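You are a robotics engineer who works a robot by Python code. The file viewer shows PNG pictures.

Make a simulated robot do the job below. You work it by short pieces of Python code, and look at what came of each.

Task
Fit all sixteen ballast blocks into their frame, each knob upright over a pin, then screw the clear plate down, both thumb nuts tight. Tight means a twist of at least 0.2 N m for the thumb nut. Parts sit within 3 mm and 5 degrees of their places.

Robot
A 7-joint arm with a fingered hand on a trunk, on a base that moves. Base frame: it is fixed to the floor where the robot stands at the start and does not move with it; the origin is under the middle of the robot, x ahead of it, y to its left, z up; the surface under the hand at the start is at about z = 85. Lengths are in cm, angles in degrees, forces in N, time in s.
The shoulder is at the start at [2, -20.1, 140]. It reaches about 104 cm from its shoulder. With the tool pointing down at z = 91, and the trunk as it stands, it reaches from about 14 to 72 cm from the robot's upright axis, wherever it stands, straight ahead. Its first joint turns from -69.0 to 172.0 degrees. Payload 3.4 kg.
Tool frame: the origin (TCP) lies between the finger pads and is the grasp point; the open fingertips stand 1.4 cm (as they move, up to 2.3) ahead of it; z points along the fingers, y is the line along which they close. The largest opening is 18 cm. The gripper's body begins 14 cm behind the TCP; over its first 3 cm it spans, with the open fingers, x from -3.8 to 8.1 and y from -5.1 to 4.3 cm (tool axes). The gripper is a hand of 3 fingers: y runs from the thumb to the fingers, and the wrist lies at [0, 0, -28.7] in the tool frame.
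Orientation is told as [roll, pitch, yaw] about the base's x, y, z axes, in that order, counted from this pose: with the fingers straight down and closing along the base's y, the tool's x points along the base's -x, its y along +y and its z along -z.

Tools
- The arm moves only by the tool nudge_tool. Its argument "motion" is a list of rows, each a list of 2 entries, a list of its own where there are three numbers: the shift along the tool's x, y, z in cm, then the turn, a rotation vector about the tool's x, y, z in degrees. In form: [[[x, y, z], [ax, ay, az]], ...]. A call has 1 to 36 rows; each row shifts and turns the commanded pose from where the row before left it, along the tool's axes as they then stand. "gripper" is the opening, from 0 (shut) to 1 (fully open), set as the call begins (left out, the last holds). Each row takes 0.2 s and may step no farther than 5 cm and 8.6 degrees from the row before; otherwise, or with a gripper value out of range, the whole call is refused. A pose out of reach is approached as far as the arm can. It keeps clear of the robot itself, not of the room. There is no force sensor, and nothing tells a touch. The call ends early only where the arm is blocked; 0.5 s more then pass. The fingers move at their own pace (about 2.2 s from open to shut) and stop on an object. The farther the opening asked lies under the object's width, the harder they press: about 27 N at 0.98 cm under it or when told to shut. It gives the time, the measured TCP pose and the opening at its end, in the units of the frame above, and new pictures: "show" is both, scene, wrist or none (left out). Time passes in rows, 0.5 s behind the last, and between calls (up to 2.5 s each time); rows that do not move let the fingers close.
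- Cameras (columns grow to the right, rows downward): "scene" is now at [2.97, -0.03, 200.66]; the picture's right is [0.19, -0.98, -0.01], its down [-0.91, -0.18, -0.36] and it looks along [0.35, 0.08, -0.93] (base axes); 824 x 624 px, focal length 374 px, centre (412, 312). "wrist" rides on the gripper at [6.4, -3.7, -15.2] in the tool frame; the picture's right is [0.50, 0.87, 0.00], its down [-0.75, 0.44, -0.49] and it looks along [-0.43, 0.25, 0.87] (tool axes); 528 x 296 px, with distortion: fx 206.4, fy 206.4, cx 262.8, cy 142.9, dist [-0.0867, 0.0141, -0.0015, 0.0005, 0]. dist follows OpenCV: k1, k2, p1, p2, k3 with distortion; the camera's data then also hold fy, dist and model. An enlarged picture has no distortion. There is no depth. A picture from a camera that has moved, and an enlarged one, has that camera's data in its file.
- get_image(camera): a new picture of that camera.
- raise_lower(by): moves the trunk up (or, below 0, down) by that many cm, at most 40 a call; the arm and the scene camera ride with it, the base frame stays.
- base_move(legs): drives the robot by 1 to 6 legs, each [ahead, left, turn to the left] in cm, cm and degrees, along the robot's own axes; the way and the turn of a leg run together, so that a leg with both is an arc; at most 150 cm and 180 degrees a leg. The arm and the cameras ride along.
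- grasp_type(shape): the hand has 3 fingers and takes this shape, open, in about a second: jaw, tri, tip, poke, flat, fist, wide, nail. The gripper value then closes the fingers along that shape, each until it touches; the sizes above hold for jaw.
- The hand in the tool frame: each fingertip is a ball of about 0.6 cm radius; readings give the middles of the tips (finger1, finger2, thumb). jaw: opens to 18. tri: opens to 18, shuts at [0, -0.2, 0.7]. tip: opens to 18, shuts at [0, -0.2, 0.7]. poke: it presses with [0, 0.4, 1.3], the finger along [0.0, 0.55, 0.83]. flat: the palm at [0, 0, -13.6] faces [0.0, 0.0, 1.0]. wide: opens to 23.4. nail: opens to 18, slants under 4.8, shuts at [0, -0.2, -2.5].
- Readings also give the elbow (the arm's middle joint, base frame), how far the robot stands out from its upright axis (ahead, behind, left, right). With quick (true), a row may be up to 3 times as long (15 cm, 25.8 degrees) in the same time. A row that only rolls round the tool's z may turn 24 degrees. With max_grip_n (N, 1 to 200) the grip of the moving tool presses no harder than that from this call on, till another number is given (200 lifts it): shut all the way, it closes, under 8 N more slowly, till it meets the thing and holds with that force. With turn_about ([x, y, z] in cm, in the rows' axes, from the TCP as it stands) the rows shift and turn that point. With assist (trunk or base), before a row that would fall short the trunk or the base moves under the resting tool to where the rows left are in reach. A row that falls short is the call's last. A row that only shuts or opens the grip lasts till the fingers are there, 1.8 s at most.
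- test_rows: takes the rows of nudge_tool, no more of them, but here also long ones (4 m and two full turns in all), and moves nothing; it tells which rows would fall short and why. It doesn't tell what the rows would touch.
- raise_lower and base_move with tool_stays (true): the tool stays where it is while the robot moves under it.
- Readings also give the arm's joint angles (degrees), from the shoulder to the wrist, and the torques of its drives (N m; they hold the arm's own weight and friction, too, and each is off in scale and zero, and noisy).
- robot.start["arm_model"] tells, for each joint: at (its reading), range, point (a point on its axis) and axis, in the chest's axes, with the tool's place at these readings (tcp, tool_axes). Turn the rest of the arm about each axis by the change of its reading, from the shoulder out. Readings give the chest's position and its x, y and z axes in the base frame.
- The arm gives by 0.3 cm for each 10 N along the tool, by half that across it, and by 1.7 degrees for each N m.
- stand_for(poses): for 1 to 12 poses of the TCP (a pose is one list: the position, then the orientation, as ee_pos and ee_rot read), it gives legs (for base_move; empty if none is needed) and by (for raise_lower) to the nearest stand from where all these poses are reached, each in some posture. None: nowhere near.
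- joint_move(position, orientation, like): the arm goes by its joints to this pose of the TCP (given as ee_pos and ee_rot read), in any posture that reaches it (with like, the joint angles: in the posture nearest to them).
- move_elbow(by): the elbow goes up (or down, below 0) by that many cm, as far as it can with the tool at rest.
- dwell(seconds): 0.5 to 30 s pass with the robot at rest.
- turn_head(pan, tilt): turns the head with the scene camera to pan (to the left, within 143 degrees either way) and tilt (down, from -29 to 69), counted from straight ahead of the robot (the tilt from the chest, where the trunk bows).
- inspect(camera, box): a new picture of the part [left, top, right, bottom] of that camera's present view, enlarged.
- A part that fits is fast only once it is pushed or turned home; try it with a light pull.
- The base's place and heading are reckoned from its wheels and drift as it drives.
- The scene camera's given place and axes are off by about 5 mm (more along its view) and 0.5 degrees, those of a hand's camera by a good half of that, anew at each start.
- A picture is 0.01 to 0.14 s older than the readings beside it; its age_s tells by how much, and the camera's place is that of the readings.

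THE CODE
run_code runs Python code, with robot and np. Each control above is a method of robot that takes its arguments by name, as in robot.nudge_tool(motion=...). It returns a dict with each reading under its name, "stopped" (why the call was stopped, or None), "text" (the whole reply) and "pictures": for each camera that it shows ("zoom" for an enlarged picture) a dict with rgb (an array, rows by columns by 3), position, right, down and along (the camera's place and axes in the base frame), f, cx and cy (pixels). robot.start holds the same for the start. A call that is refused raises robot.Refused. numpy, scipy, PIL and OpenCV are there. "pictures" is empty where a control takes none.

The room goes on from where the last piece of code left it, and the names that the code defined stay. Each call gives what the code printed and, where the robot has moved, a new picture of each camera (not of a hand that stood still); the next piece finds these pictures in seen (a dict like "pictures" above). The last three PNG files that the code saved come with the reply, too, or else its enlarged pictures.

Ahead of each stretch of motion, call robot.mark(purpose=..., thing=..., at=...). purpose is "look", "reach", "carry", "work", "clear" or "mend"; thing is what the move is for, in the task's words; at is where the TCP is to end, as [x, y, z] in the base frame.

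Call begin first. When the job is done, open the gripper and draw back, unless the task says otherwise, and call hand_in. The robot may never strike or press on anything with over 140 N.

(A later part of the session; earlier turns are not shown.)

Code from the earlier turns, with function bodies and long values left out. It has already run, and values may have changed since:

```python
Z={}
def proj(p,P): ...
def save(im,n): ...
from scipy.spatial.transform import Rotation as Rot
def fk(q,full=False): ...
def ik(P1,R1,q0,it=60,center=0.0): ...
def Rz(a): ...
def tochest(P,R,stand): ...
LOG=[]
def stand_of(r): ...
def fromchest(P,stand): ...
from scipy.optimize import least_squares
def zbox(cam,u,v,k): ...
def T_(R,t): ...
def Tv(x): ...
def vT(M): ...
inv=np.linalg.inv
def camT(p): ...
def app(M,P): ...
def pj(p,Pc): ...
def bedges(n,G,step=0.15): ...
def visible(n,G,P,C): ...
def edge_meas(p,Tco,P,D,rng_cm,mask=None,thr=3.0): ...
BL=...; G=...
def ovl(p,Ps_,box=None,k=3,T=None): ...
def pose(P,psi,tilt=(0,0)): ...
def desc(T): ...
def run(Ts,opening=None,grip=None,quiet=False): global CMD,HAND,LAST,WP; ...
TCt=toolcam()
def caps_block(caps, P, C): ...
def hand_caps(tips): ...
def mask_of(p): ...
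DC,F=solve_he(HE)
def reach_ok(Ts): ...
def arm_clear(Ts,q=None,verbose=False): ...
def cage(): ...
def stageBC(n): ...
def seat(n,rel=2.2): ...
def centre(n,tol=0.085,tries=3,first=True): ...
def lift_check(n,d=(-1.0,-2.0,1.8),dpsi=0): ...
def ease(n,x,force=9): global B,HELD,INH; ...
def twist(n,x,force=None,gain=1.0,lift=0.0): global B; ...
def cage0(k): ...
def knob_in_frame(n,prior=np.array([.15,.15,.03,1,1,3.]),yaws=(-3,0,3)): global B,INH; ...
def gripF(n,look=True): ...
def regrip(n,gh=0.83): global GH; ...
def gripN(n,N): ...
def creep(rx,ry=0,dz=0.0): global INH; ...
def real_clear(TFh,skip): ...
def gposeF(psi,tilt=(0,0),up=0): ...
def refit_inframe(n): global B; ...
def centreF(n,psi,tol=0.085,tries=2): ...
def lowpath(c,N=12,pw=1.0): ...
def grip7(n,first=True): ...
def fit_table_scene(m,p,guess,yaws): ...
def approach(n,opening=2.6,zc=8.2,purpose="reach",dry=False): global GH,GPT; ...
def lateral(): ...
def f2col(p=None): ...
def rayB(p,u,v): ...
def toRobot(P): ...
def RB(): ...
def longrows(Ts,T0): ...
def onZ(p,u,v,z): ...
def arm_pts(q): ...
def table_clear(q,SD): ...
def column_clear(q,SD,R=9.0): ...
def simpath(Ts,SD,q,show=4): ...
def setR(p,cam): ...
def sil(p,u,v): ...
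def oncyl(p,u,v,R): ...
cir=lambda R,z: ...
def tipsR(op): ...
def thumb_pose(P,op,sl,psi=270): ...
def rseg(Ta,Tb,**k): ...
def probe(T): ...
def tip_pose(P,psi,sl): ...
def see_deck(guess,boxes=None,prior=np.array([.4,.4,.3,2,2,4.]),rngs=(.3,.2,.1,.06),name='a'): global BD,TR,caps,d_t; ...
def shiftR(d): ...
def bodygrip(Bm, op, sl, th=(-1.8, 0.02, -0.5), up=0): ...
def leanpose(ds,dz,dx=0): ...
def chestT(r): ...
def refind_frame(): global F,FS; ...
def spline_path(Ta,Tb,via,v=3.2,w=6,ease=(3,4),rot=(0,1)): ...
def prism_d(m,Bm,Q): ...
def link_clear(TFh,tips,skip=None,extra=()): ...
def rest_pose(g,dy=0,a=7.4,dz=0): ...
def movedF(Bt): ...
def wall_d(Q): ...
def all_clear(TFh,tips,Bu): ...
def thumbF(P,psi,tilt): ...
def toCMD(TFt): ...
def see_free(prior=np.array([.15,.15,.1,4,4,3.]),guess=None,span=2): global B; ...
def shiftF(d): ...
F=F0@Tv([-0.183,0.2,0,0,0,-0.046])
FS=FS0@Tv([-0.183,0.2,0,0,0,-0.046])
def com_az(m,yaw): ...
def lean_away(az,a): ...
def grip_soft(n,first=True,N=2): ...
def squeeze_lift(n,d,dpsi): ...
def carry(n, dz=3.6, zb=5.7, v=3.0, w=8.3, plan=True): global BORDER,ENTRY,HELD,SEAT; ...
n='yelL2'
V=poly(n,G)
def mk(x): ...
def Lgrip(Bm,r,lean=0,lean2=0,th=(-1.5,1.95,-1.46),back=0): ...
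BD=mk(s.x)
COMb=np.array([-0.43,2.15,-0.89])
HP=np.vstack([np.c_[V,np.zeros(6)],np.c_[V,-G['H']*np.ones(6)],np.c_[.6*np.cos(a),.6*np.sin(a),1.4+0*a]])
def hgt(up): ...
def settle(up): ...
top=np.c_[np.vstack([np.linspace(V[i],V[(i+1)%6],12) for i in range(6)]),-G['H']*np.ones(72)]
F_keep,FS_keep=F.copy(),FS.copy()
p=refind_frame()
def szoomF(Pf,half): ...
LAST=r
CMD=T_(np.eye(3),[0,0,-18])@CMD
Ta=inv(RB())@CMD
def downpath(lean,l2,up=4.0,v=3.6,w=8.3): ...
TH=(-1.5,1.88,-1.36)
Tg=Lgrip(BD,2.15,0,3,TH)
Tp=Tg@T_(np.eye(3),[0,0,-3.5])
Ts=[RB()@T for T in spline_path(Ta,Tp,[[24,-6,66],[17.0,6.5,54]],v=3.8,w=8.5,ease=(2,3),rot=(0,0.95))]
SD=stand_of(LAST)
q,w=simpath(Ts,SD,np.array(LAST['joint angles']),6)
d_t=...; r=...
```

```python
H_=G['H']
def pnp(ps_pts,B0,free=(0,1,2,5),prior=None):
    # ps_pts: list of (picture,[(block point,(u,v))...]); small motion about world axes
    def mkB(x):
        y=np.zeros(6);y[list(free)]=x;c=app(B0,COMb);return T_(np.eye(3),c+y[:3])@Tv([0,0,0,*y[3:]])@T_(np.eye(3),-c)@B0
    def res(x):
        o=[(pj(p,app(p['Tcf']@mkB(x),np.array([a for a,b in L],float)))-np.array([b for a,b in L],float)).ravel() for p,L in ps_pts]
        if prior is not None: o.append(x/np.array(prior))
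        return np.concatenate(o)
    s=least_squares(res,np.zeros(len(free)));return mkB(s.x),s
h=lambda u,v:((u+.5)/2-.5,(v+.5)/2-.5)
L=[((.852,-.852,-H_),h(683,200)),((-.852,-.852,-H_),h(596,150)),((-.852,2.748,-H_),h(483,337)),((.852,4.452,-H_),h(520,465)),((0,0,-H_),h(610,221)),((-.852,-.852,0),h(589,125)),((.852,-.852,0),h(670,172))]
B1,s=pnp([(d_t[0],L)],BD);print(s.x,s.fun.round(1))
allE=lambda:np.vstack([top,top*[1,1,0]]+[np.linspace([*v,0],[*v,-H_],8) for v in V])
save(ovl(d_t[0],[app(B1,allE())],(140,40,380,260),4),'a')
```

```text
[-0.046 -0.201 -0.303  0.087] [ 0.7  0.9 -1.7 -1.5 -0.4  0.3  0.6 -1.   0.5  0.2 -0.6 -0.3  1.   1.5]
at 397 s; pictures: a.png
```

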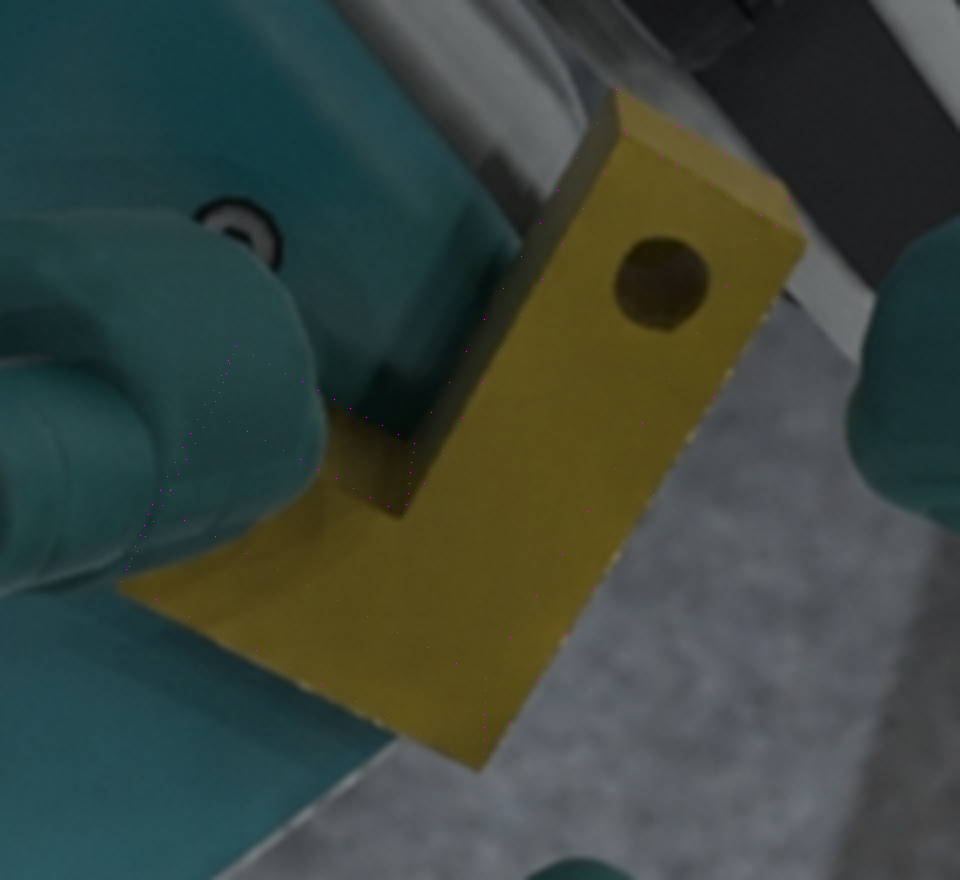

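```python
def gvis(n,Bm,p,TFh,caps,step=0.1):
    P,D,K=bedges(n,G,step);C=inv(p['Tcf'])[:3,3];v=visible(n,G,P,app(inv(Bm),C))
    if TFh is not None: v[v]&=~caps_block(caps,app(inv(TFh),app(Bm,P[v])),app(inv(TFh),C))
    return P[v],D[v]
def gfit(n,ps,B0,TFh,caps,sig=(.5,.5,.5,2,2,5),rngs=(.2,.12,.08,.06),piv=None):
    Bm=B0.copy();sig=np.array(sig,float);piv=COMb if piv is None else piv
    def mv(Bm,y): c=app(Bm,piv);return T_(np.eye(3),c+y[:3])@Tv([0,0,0,*y[3:]])@T_(np.eye(3),-c)@Bm
    for rg in rngs:
        MM=[]
        for p in ps:
            P,D=gvis(n,Bm,p,TFh,caps)
            if len(P)>2:
                idx,uv,nn=edge_meas(p,p['Tcf']@Bm,P,D,rg,mask_of(p),thr=2.0)
                if len(idx)>2: MM.append((p,P[idx],uv,nn))
        def res(x):
            BB=mv(Bm,x);o=[((pj(p,app(p['Tcf']@BB,P))-uv)*nn).sum(1) for p,P,uv,nn in MM]
            e=np.r_[app(BB,piv)-app(B0,piv),np.degrees(Rot.from_matrix(BB[:3,:3]@B0[:3,:3].T).as_rotvec())];o.append(np.repeat(e/sig/6,36));return np.concatenate(o)
        s=least_squares(res,np.zeros(6),loss='cauchy',f_scale=0.5);Bm=mv(Bm,s.x)
    nd=sum(len(m[1]) for m in MM);f_=abs(s.fun[:nd]);print('fit',nd,(f_<0.7).sum(),'sd',np.sqrt(np.diag(np.linalg.inv(s.jac.T@s.jac))).round(2))
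    return Bm
def gview(n,p,Bm,TFh,caps,name='a',k=4,half=(120,110)):
    c=pj(p,app(p['Tcf']@Bm,COMb[None]))[0];H,W=p['rgb'].shape[:2];box=(max(0,c[0]-half[0]),max(0,c[1]-half[1]),min(W,c[0]+half[0]),min(H,c[1]+half[1]))
    P,D=gvis(n,Bm,p,TFh,caps,0.03);save(ovl(p,[app(Bm,P)],box,k),name)
TR=inv(d_t[0]['Tcf'])@TCt;caps=hand_caps(LAST['fingertips'])
BD=gfit(n,d_t,B1,TR,caps,(.5,.5,.5,1,1,3));print(app(BD,COMb),app(B1,COMb),np.degrees(BD[:2,2]),np.degrees(np.arctan2(BD[1,0],BD[0,0])))
print('hand',desc(TR),'seen-cmd',desc(TR)-desc(inv(RB())@CMD));print('tips in block axes',app(inv(BD)@TR,LAST['fingertips']))
gview(n,d_t[0],BD,TR,caps)
```

```text
fit 158 146 sd [0.02 0.01 0.06 0.37 0.35 0.19]
[12.221  9.826 40.69 ] [12.309  9.794 40.369] [-0.288 -0.037] 20.911644908654168
hand [ 12.745  10.372  45.373 290.991   2.758   1.273] seen-cmd [-0.613 -0.053  0.037  0.393 -0.05   0.218]
tips in block axes [[ 1.629 -0.604 -4.993]
 [ 1.616  4.197 -4.694]
 [-2.577  1.728 -4.836]]
at 397 s; pictures: a.png
```

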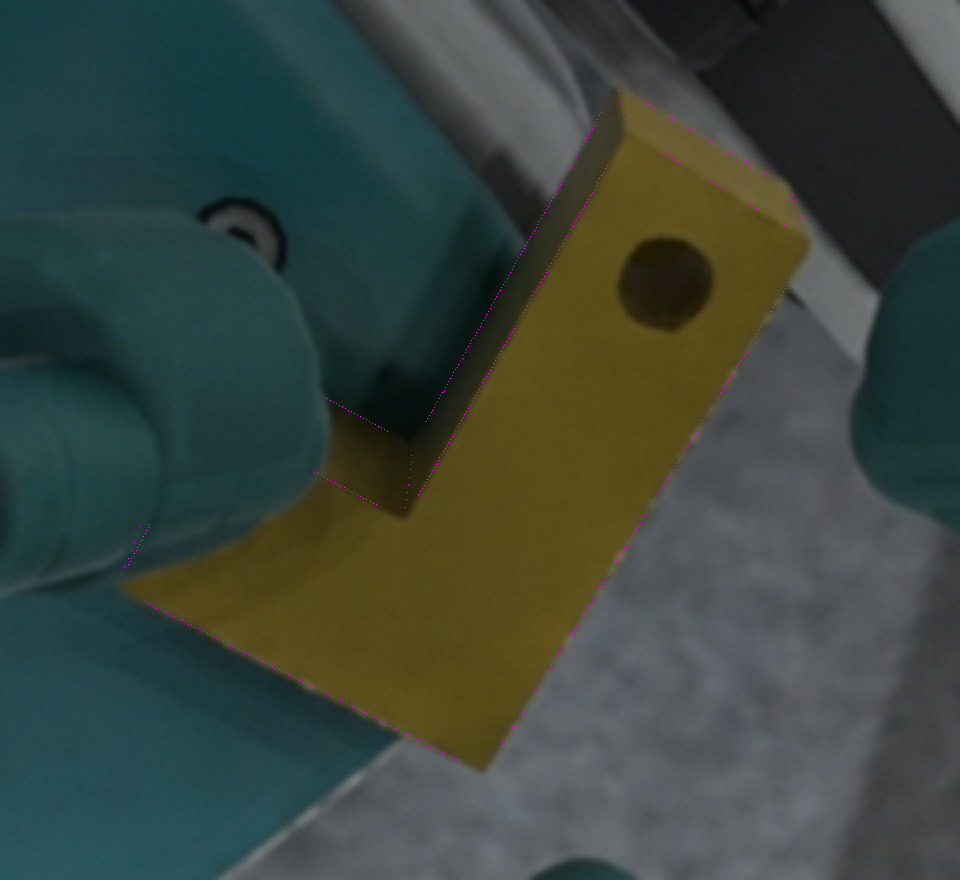

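```python
def gotoR(Tt,TRn): return RB()@Tt@inv(TRn)@inv(RB())@CMD
def lookR(sig=(.3,.3,.15,1,1,3),name='a'):
    global d_t,TR,caps,BD
    W=robot.get_image(camera='wrist')['pictures']['wrist'];c=proj(W,app(RB()@BD,[-0.5,1.9,-1.5]))
    d_t=[setR(zbox('wrist',*c,3.0),'w')];TR=inv(d_t[0]['Tcf'])@TCt;caps=hand_caps(LAST['fingertips'])
    BD=gfit(n,d_t,BD,TR,caps,sig);print('com',app(BD,COMb),'tilt',np.degrees(BD[:2,2]),'yaw',np.degrees(np.arctan2(BD[1,0],BD[0,0])))
    print('hand',desc(TR),'seen-cmd',desc(TR)-desc(inv(RB())@CMD));print('tips in block axes',app(inv(BD)@TR,LAST['fingertips']));gview(n,d_t[0],BD,TR,caps,name,half=(150,130),k=3)
Tg=Lgrip(BD,2.15,0,0,(-1.5,1.8,-1.36));Tc=gotoR(Tg,TR);Tm=Tc@T_(np.eye(3),[0,0,-1.8])
Ts=rseg(CMD,Tm,v=1.0,ease=(1,0))+rseg(Tm,Tc,v=0.7,ease=(0,1));print(len(Ts))
if reach_ok(Ts):
    r=run(Ts);lookR()
```

```text
7
t 399.0 open 4.31 cmd [  6.828  18.184  41.826 279.924   0.026   0.066] hand-cmd [-0.622  0.157  0.159  0.468  0.074  0.361]
   q [45.6, -5.1, -128.2, 74.5, -136.4, 56.7, -89.6] tq [9.97, -6.81, 5.05, 4.59, 0.6, -0.17, 0.06] tips [[2.39, 1.4, 0.71], [-2.42, 1.38, 0.76], [0.06, -2.81, 0.74]] trunk 21.9
fit 175 160 sd [0.01 0.01 0.03 0.3  0.29 0.14]
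com [12.217  9.988 40.815] tilt [-0.283 -0.216] yaw 20.865947741210814
hand [ 13.085  10.626  41.985 290.98    0.063   0.428] seen-cmd [-0.639  0.037  0.159  0.456  0.05   0.358]
tips in block axes [[ 1.997 -0.532 -1.369]
 [ 1.986  4.278 -1.293]
 [-2.209  1.806 -1.329]]
at 399 s; pictures: scene, wrist, a.png
```

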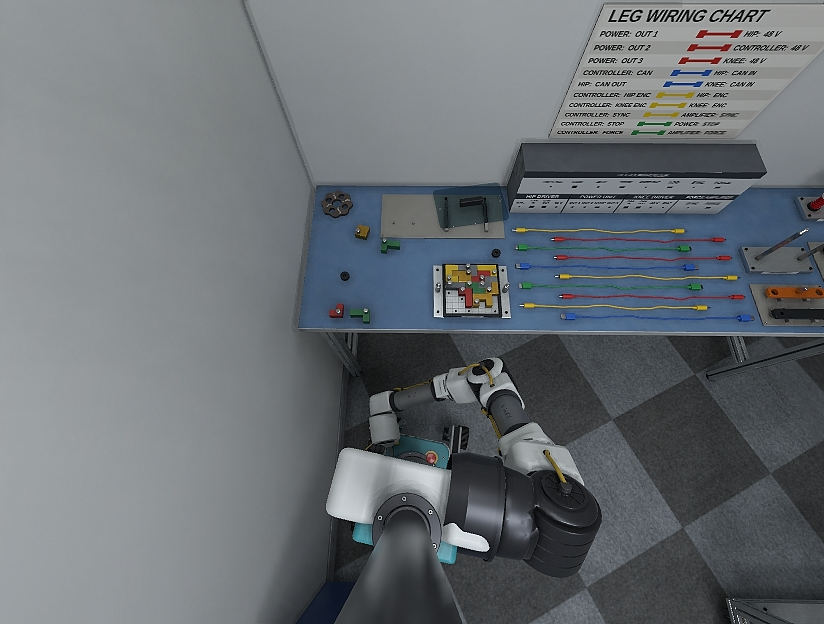

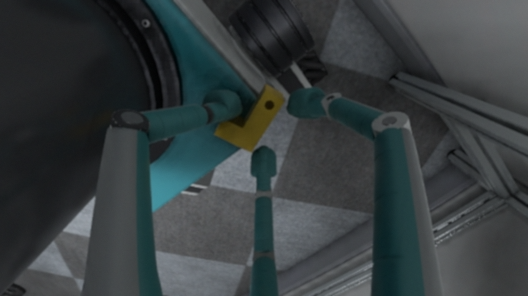

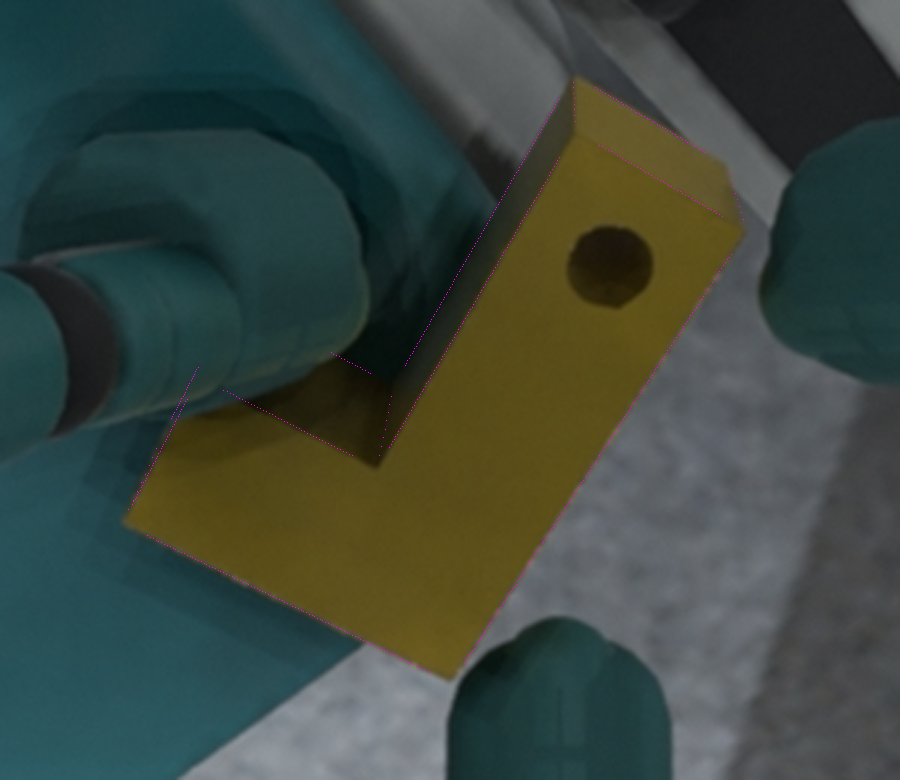

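```python
robot.mark(purpose='mend',thing='yellow L ballast block: grip it on the deck',at=[float(x) for x in CMD[:3,3]])
r=run([CMD],opening=0,grip=7);lookR()
```

```text
t 400.6 open 2.13 cmd [  6.828  18.184  41.826 279.924   0.026   0.066] hand-cmd [-0.61   0.169  0.139  0.46   0.084  0.35 ]
   q [45.6, -5.1, -128.2, 74.5, -136.5, 56.6, -89.6] tq [9.87, -6.09, 5.28, 5.09, 0.87, -0.1, 0.07] tips [[0.7, 0.7, 0.57], [-0.86, 0.71, 0.62], [-0.02, -1.96, 0.63]] trunk 21.9
fit 132 120 sd [0.01 0.01 0.03 0.32 0.29 0.19]
com [12.154  9.957 40.835] tilt [-0.581  0.111] yaw 22.133202808906244
hand [ 13.095  10.641  41.965 290.972   0.075   0.419] seen-cmd [-0.629  0.051  0.139  0.448  0.063  0.349]
tips in block axes [[ 1.405  1.181 -1.458]
 [ 1.384  2.741 -1.411]
 [-1.269  1.847 -1.393]]
at 401 s; pictures: scene, wrist, a.png
```

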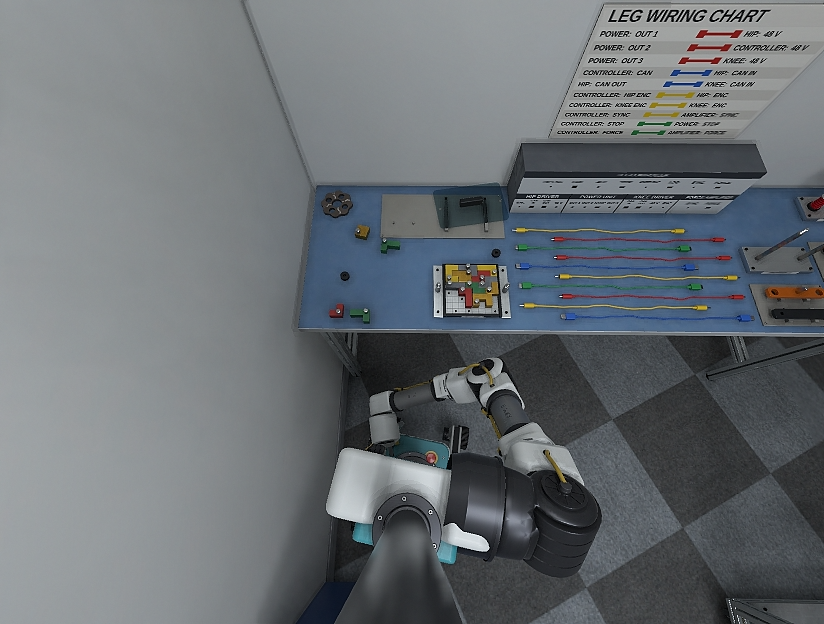

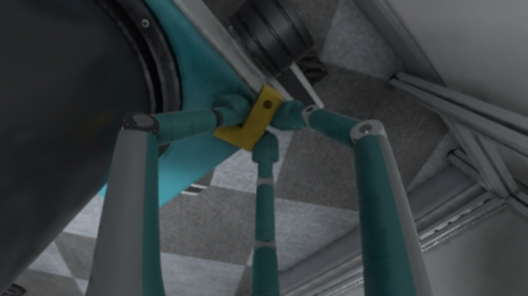

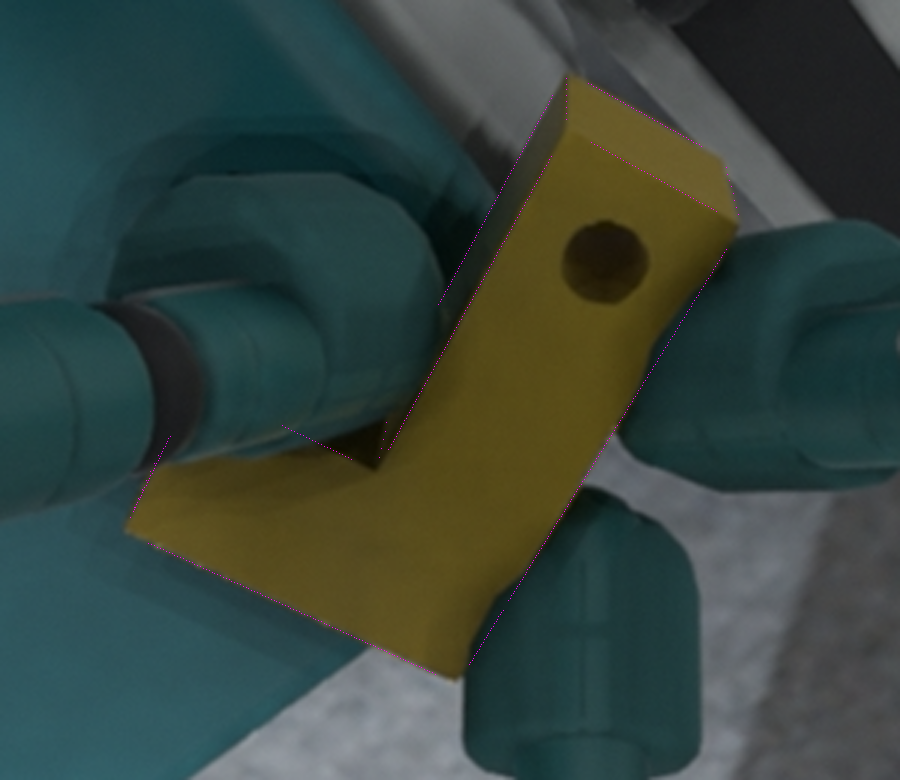

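```python
INH0=inv(TR)@BD
robot.mark(purpose='mend',thing='yellow L ballast block: lift it off the deck',at=[float(x) for x in shiftR([0,0,2])[:3,3]])
r=run([CMD],opening=0,grip=13,quiet=True)
Ts=rseg(CMD,shiftR([0,0,2.0]),v=0.8)
r=run(Ts)
BD=inv(RB())@CMD@inv(inv(RB())@shiftR([0,0,-2.0]))@BD
lookR(sig=(.3,.3,.3,5,5,5));INH=inv(TR)@BD;print('in-hand change',vT(inv(INH0)@INH))
```

```text
t 402.7 open 2.02 cmd [  6.828  18.184  43.826 279.924   0.026   0.066] hand-cmd [-0.597  0.068  0.171  0.442  0.123  0.405]
   q [47.6, -4.6, -127.7, 78.9, -136.3, 59.0, -87.8] tq [11.23, -6.66, 6.01, 5.65, 0.93, 0.03, 0.08] tips [[0.38, 0.29, 0.45], [-0.59, 0.3, 0.52], [-0.06, -2.04, 0.71]] trunk 21.9
fit 87 71 sd [0.01 0.01 0.03 0.37 0.63 0.5 ]
com [12.15   9.845 42.881] tilt [0.226 1.728] yaw 20.759251113367018
hand [ 13.127  10.544  43.997 290.954   0.104   0.481] seen-cmd [-0.598 -0.046  0.17   0.429  0.091  0.411]
tips in block axes [[ 1.026  1.442 -1.516]
 [ 1.038  2.414 -1.467]
 [-1.308  1.895 -1.316]]
in-hand change [ 0.033 -0.004 -0.068  1.161  1.39   1.333]
at 403 s; pictures: scene, wrist, a.png
```

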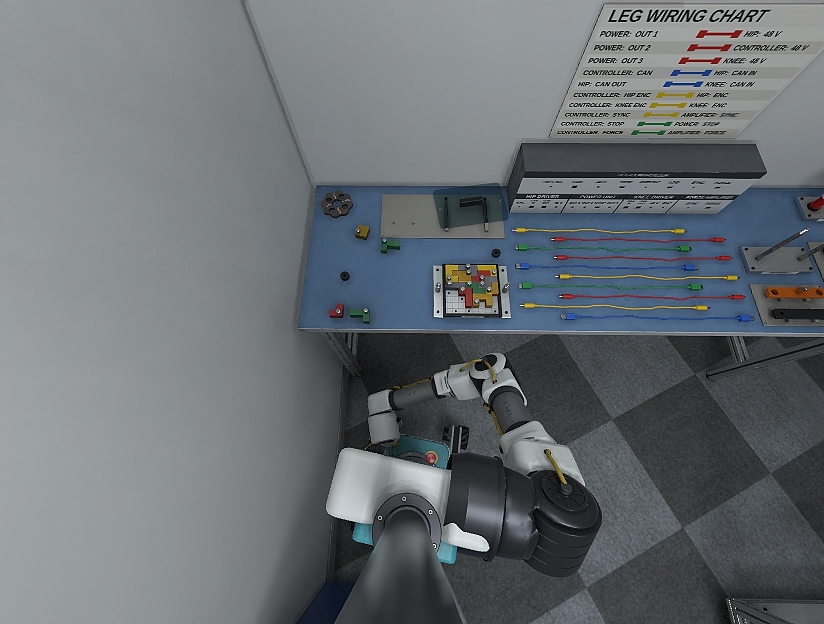

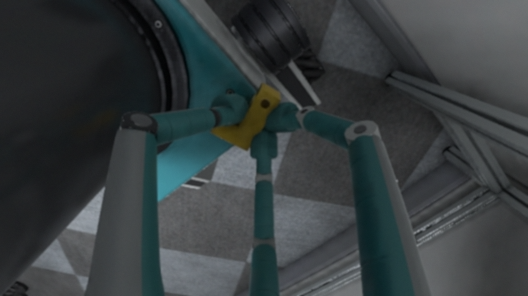

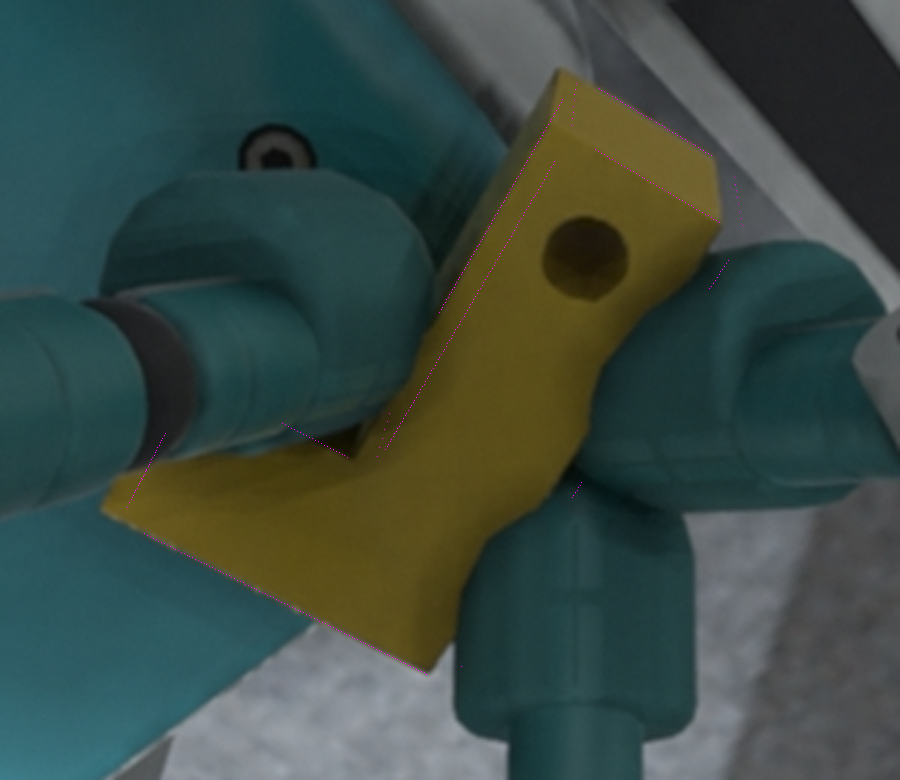

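```python
BD=gfit(n,d_t,BD@T_(np.eye(3),[-0.3,0,0]),TR,caps,(.3,.3,.3,5,5,5));INH=inv(TR)@BD
print('in-hand change',vT(inv(INH0)@INH));print('tips in block axes',app(inv(INH),LAST['fingertips']));gview(n,d_t[0],BD,TR,caps,half=(150,130),k=3)
Tup=pose([23.5,2,76],266,(0,3))
Ts=[RB()@T for T in spline_path(inv(RB())@CMD,Tup,[[15.0,9.5,50],[19.5,5.5,63]],v=3.2,w=4,ease=(4,4))];print(len(Ts),reach_ok(Ts))
q,w=simpath(Ts,stand_of(LAST),np.array(LAST['joint angles']),4)
```

```text
fit 96 90 sd [0.02 0.01 0.03 0.3  0.39 0.3 ]
in-hand change [-0.166 -0.002 -0.047  1.066  1.362  1.424]
tips in block axes [[ 1.227  1.436 -1.53 ]
 [ 1.24   2.407 -1.479]
 [-1.106  1.892 -1.328]]
14 True
3 [  53.    0. -125.   94. -133.   65.  -80.] 0.0 table [ 7.4  4.7  6.7 12.2 18.4 19.  23.6] col [14.9  9.5  1.9  2.8 -0.6  5.5] elbow [ 31. -17. -25.]
7 [  64.   10. -118.  111. -125.   72.  -73.] 0.0 table [10.7  6.2  7.6  8.8 14.7 12.  19.3] col [20.9 12.3  4.6  5.3  1.8  7.2] elbow [ 36. -23. -18.]
11 [  74.   18. -109.  123. -113.   77.  -69.] 0.0 table [16.8 13.  12.2 12.4 12.   8.9 16.6] col [25.2 15.6  8.   8.4  4.7  9.9] elbow [ 38. -28. -11.]
13 [  76.   20. -107.  124. -110.   78.  -68.] 0.0 table [18.2 14.6 13.7 13.9 11.5  8.4 16.8] col [26.  16.2  8.7  9.   5.3 10.5] elbow [ 38. -29.  -9.]
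at 403 s; pictures: scene, wrist, a.png
```

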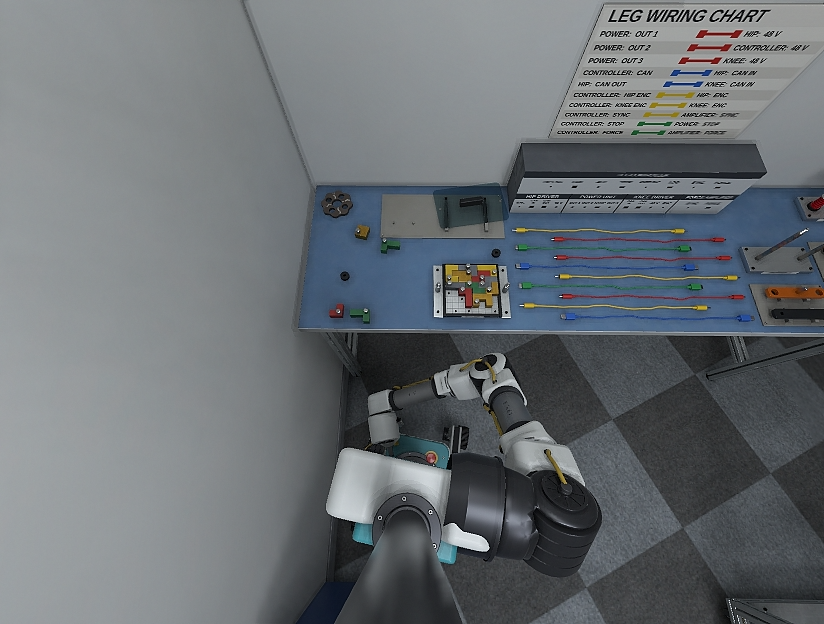

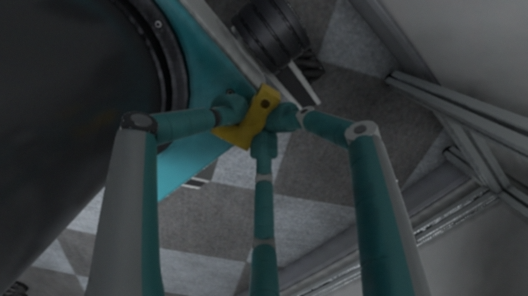

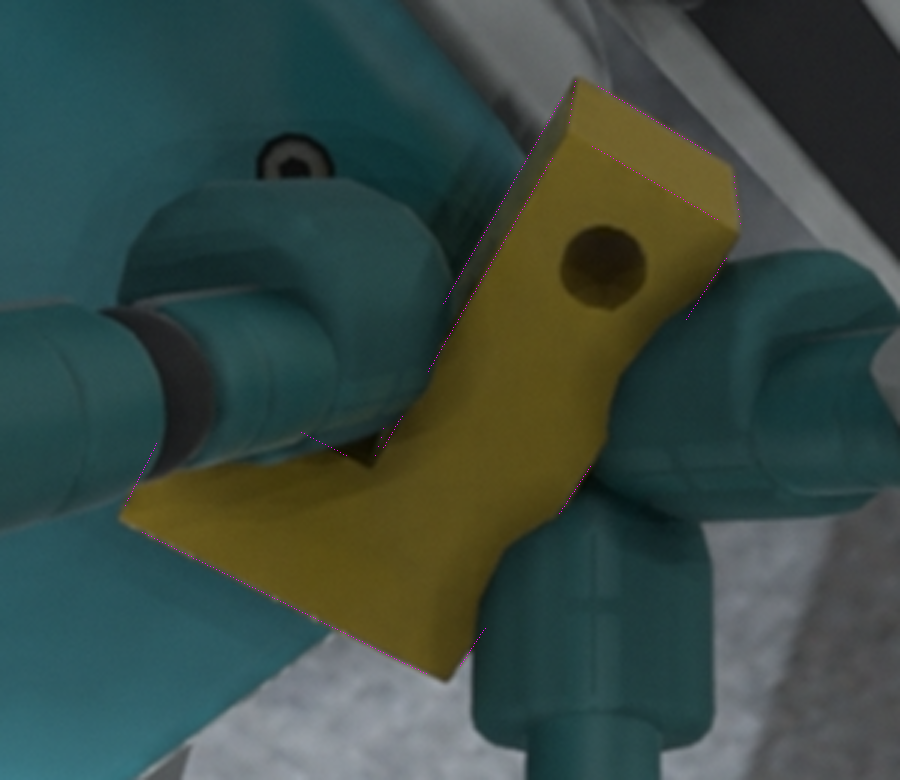

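```python
tb=app(inv(INH),LAST['fingertips']);tb[:2,0]=1.47;tb[2,0]=-1.47;tipsT=app(INH,tb);print(tipsT)
def rollinfo(beta,a,INH=INH):
    T=pose([0,0,0],270,(a,beta));Bm=T@INH;z=app(Bm,HP)[:,2];z0=z.min();up=Bm[2,:3]
    K=z[12:].min()-z0;Q=z[:12].min()-z0
    c=hand_caps(tipsT);o=[[round(float(min(app(T,np.array([p,q]))[:,2])-r_-z0),2) for p,q,r_ in c[4*k:4*k+4]] for k in range(2)]
    return np.round([K,Q],2),o,np.round(settle(up),1),round(hgt(up),2)
for beta in (42,46,50,54):
    for a in (-8,0,8): print(beta,a,*rollinfo(beta,a))
print(BL)
```

```text
[[ 0.379  0.533  0.445]
 [-0.591  0.53   0.515]
 [-0.058 -2.404  0.718]]
42 -8 [0.   0.79] [[1.18, 0.42, 2.37, 4.75], [1.26, 0.67, 3.02, 5.96]] [-1. -0.  0.] 2.64
42 0 [0.   0.84] [[1.01, 0.34, 2.51, 5.21], [0.96, 0.29, 2.46, 5.19]] [-1. -0. -0.] 2.38
42 8 [0.   0.27] [[0.81, 0.22, 2.56, 5.5], [0.63, -0.13, 1.82, 4.25]] [-1.  0. -0.] 2.09
46 -8 [0.   0.71] [[1.0, 0.22, 1.96, 4.07], [1.07, 0.47, 2.59, 5.25]] [-1.  0. -0.] 2.58
46 0 [0.   0.77] [[0.83, 0.14, 2.1, 4.52], [0.78, 0.09, 2.05, 4.49]] [-1. -0. -0.] 2.33
46 8 [0.  0.2] [[0.63, 0.02, 2.15, 4.8], [0.46, -0.32, 1.42, 3.57]] [-1. -0.  0.] 2.04
50 -8 [0.   0.63] [[0.8, 0.01, 1.53, 3.36], [0.88, 0.25, 2.15, 4.51]] [-1.  0.  0.] 2.51
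50 0 [0.   0.69] [[0.64, -0.07, 1.67, 3.8], [0.6, -0.11, 1.62, 3.77]] [-1.  0.  0.] 2.26
50 8 [0.   0.14] [[0.44, -0.19, 1.71, 4.07], [0.28, -0.52, 1.0, 2.87]] [-1. -0. -0.] 1.98
54 -8 [0.   0.54] [[0.6, -0.21, 1.09, 2.62], [0.68, 0.03, 1.7, 3.75]] [-1.  0.  0.] 2.43
54 0 [0.   0.61] [[0.45, -0.29, 1.22, 3.05], [0.41, -0.33, 1.18, 3.02]] [-1. -0. -0.] 2.19
54 8 [0.   0.07] [[0.25, -0.4, 1.27, 3.32], [0.09, -0.72, 0.58, 2.14]] [-1. -0.  0.] 1.91
{'redS': array([ 8.194, 29.849, -4.579]), 'goldU': array([  2.549,  23.248, -37.615]), 'goldO': array([ 18.228,  32.874, -14.411]), 'greyS': array([29.155, 29.24 , -8.916]), 'greenL1': array([14.887, 24.815, -6.972]), 'redL': array([13.701, 17.975, -4.164]), 'goldV': array([13.338,  6.063, 50.342]), 'greyI': array([ 1.224, 40.744, -7.48 ]), 'yelL1': array([  4.   ,  25.   , -90.848]), 'greenZ': array([ 1.004, 32.069,  0.009]), 'greyL': array([ 2.504, 16.678, 26.548]), 'yelU': array([-7.291, 42.058, 14.582]), 'redV': array([-7.39 , 36.459,  0.159]), 'greenL2': array([-7.167, 29.029,  1.078]), 'yelL2': array([-3.149, 20.824, -3.928]), 'yelP': array([-8.1  , 14.49 , -7.855])}
at 403 s; pictures: none, as the robot has not moved
```

```python
def holding(): t=np.array(LAST['fingertips']);return t[2,1]<-1.7 and LAST['opening']>1.5
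Ts=[RB()@T for T in spline_path(inv(RB())@CMD,Tup,[[15.0,9.5,50],[19.5,5.5,63]],v=3.2,w=4,ease=(4,4))]
robot.mark(purpose='mend',thing='yellow L ballast block: carry it back to the bench',at=[34,12,94])
r=run(Ts)
if holding() and not r['stopped']:
    r=robot.raise_lower(by=18);LAST=r;LOG.append(r);CMD=T_(np.eye(3),[0,0,18])@CMD;print(r['stopped'],r['ee_pos'],r['ee_rot'],r['chest position'],r['joint angles'],r['fingertips'])
    if holding() and not r['stopped'] and r['ee_pos'][2]>93:
        CMDr=inv(RB())@CMD
        r=robot.base_move(legs=[[19.3,0,14.9]]);LAST=r;LOG.append(r);CMD=RB()@CMDr
        print(r['stopped'],r['robot x, y, heading'],r['ee_pos'],r['ee_rot'],desc(CMD),r['chest position'],r['fingertips'])
        p=refind_frame()
```

```text
t 406.0 open 1.94 cmd [ 14.857   7.943  76.    255.4     0.552   2.949] hand-cmd [-0.357  0.099  0.146  0.632  0.249  0.168]
   q [78.1, 18.8, -105.8, 124.0, -110.6, 80.5, -67.9] tq [17.31, -0.34, 8.57, 2.89, 1.15, 0.03, 0.0] tips [[0.4, 0.27, 0.55], [-0.58, 0.32, 0.63], [-0.06, -2.04, 0.71]] trunk 21.9
None [14.55, 8.04, 93.85] [-3.3, -0.1, -103.8] [-8.52, 9.77, 139.62] [73.9, 20.2, -104.0, 122.2, -110.5, 81.4, -71.4] [[0.4, 0.27, 0.55], [-0.58, 0.32, 0.63], [-0.06, -2.04, 0.71]]
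None [10.01, 9.26, 4.3] [33.27, 12.95, 94.14] [-3.2, 0.0, -89.5] [ 33.294  13.016  94.    270.3    -0.225   2.992] [10.6, 8.77, 139.64] [[0.4, 0.27, 0.55], [-0.58, 0.32, 0.63], [-0.06, -2.04, 0.71]]
   frame fit: grid 91 edges 268 med 0.07
FS [-0.36   0.484 -0.076 -0.13  -0.065 -0.037] F [-0.356  0.487 -0.078 -0.13  -0.065 -0.037]
at 411 s; pictures: scene, wrist, a.png
```

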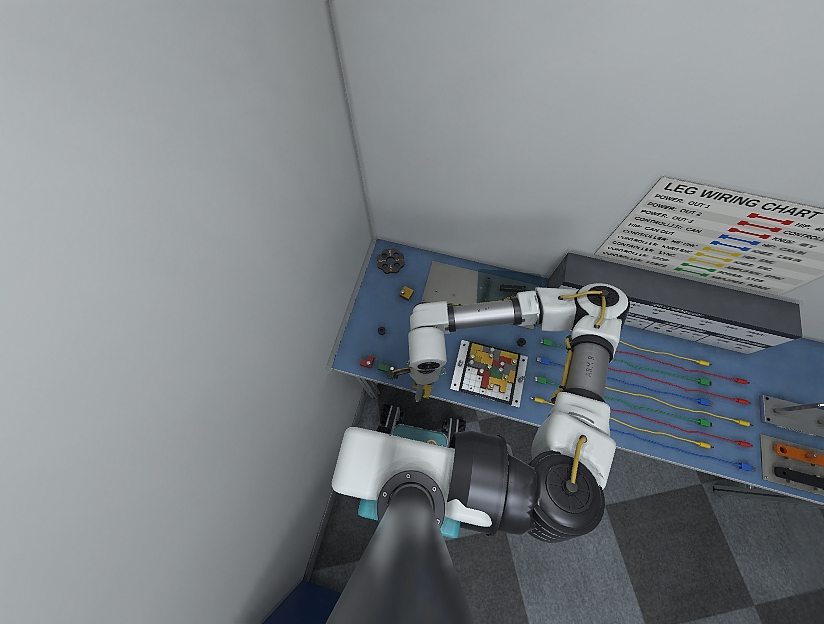

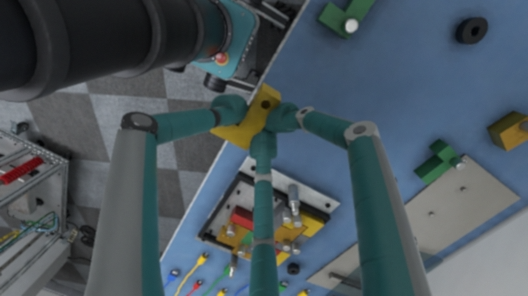

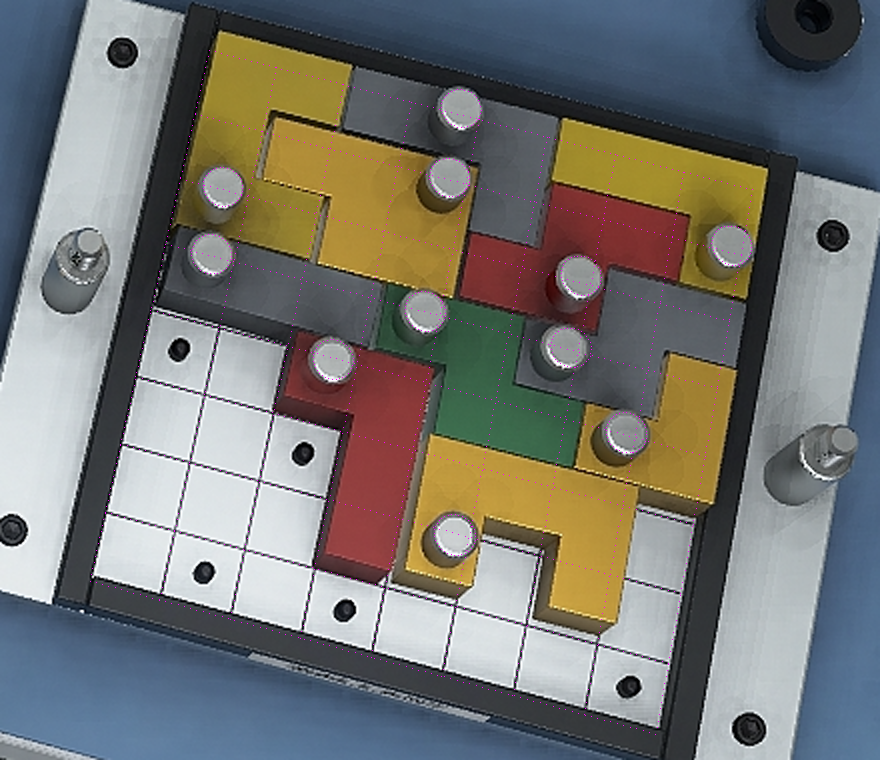

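```python
yaw=np.degrees(np.arctan2(F[1,0],F[0,0]));yk=np.degrees(np.arctan2(F_keep[1,0],F_keep[0,0]))
F=T_(Rz(yaw-yk)@F_keep[:3,:3],[F[0,3],F[1,3],F_keep[2,3]]);print(vT(F))
def inhand(name='a',sig=(.3,.3,.3,5,5,5)):
    global INH
    W=robot.get_image(camera='wrist')['pictures']['wrist'];p=zbox('wrist',255,118,3.0);Th=inv(inv(camT(p)@DC))@TCt
    p['Tcf']=inv(camT(p)@DC)@Th;cp=hand_caps(LAST['fingertips']);I4=np.eye(4)
    N=gfit(n,[p],INH,I4,cp,sig);print('in-hand change',vT(inv(INH)@N).round(2));INH=N;gview(n,p,INH,I4,cp,name,half=(150,130),k=3);return Th
Th=inhand();print('hand in F',desc(inv(F)@Th),'cmd',desc(inv(F)@CMD))
def rollpose(X,Y,beta,a,gap):
    T=pose([X,Y,0],270,(a,beta));T[2,3]+=-0.81+gap-app(T@INH,HP)[:,2].min();return T
Tr=rollpose(-1.5,18,46,3,0.7);print(desc(Tr))
Ts=spline_path(CMD,F@Tr,[app(F,[-4.0,18.5,6.5])],v=2.0,w=3.6,ease=(3,4),rot=(0.05,0.95));print(len(Ts),reach_ok(Ts),arm_clear(Ts))
q=np.array(LAST['joint angles']);SD=stand_of(LAST)
for T in Ts: q,e,_=ik(*tochest(T[:3,3],T[:3,:3],SD),q)
print(np.round(q),np.round([fromchest(p,SD) for p in fk(q,True)[2]],1),LAST['elbow'])
```

```text
[43.362 -5.812 85.822 -0.003 -0.029  0.195]
fit 124 108 sd [0.01 0.01 0.03 0.34 0.27 0.23]
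in-hand change [ 0.01 -0.03 -0.02  1.9  -1.14  1.3 ]
hand in F [ -9.977  18.678   8.095 270.267   0.109   3.207] cmd [-10.     18.862   8.185 270.105  -0.211   3.021]
[ -1.5    18.      1.919 270.      3.     46.   ]
16 True (np.float64(23.7), np.float64(9.9), array([  61.,   20.,  -99.,   67.,  -70.,   89., -132.]))
[  61.   20.  -99.   67.  -70.   89. -132.] [[ 13.3  -2.9 139.8]
 [ 13.9 -10.3 139.8]
 [ 23.6 -13.6 134.6]
 [ 46.9 -18.2 121.4]
 [ 54.5 -11.6 115.2]
 [ 62.4  10.9 107.7]
 [ 58.5  11.1 103.9]] [49.85, -18.6, 128.64]
at 411 s; pictures: scene, wrist, a.png
```

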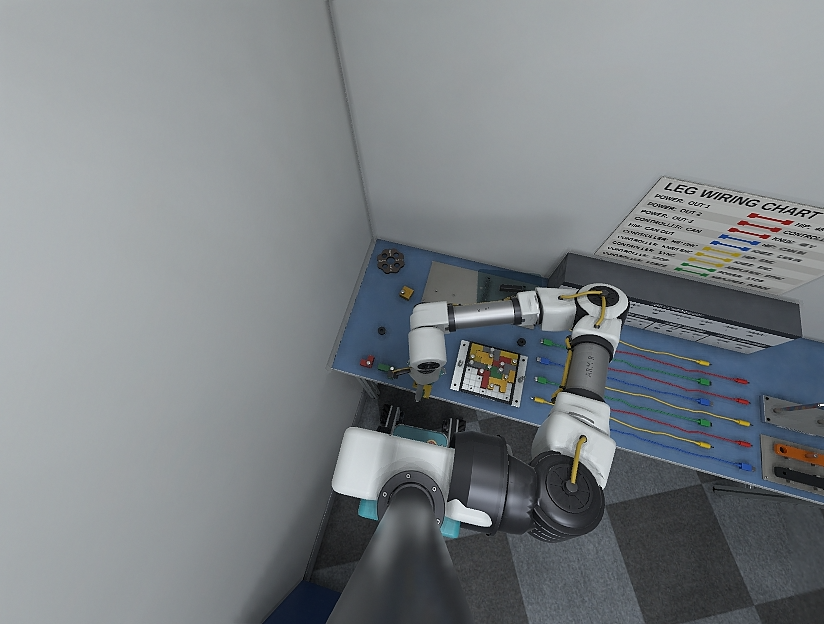

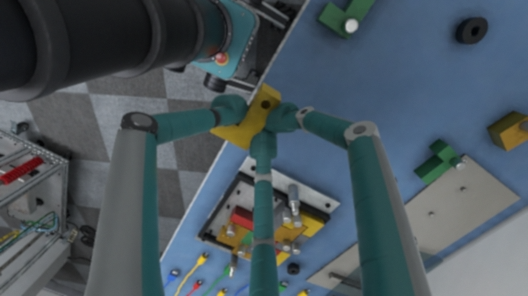

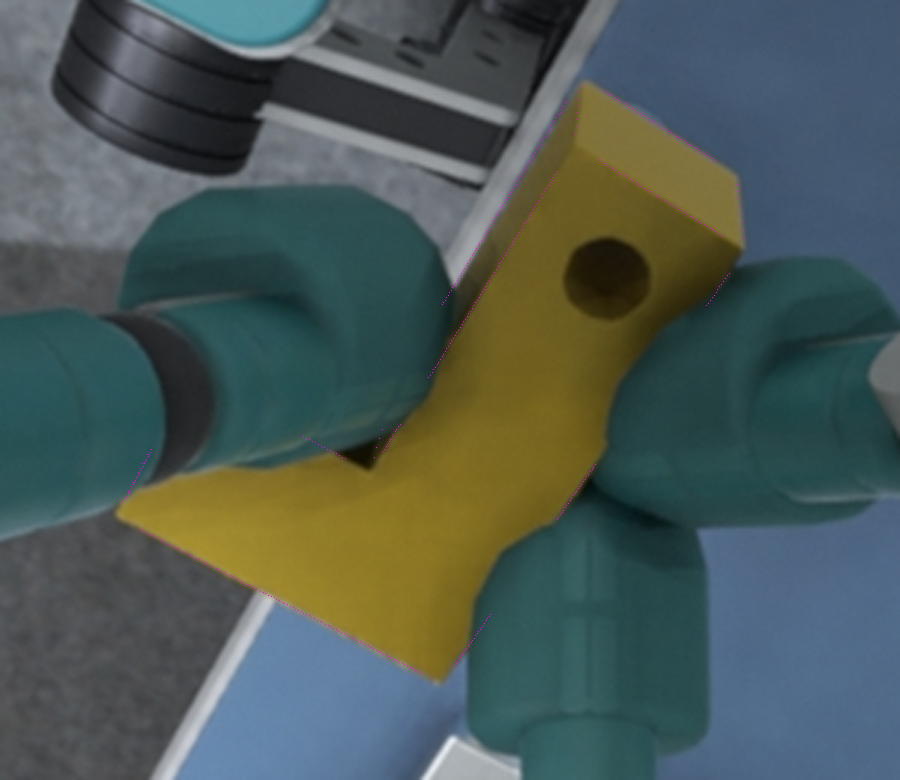

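```python
robot.mark(purpose='mend',thing='yellow L ballast block: lay it on its side on the bench',at=[float(x) for x in (F@rollpose(-1.5,18,46,3,0))[:3,3]])
r=run(Ts)
Th=inhand();TFr=inv(F)@Th;print('hand in F',desc(TFr),'cmd',desc(inv(F)@CMD));z=app(TFr@INH,HP)[:,2]+0.81;print('gaps knob, body',z[12:].min(),z[:12].min())
save(szoomF([-2,18,0],9)['rgb'],'b')
```

```text
t 414.4 open 1.94 cmd [ 41.8    12.183  87.739 270.195   2.84   45.981] hand-cmd [ 0.088  0.031  0.081  0.08   0.357 -0.093]
   q [60.8, 19.6, -98.3, 67.0, -71.0, 89.5, -131.8] tq [21.15, -0.23, 7.86, 3.24, 1.43, 0.57, 0.05] tips [[0.4, 0.45, 0.59], [-0.58, 0.32, 0.63], [-0.06, -2.04, 0.71]] trunk 4.0
fit 123 117 sd [0.01 0.01 0.03 0.36 0.3  0.23]
in-hand change [ 0.04  0.02  0.03 -0.14  0.3   0.17]
hand in F [ -1.412  18.027   2.    270.051   3.399  45.88 ] cmd [ -1.5    18.      1.919 270.      3.     46.   ]
gaps knob, body 0.7354580767234014 1.2259002038539264
at 414 s; pictures: scene, wrist, a.png, b.png
```

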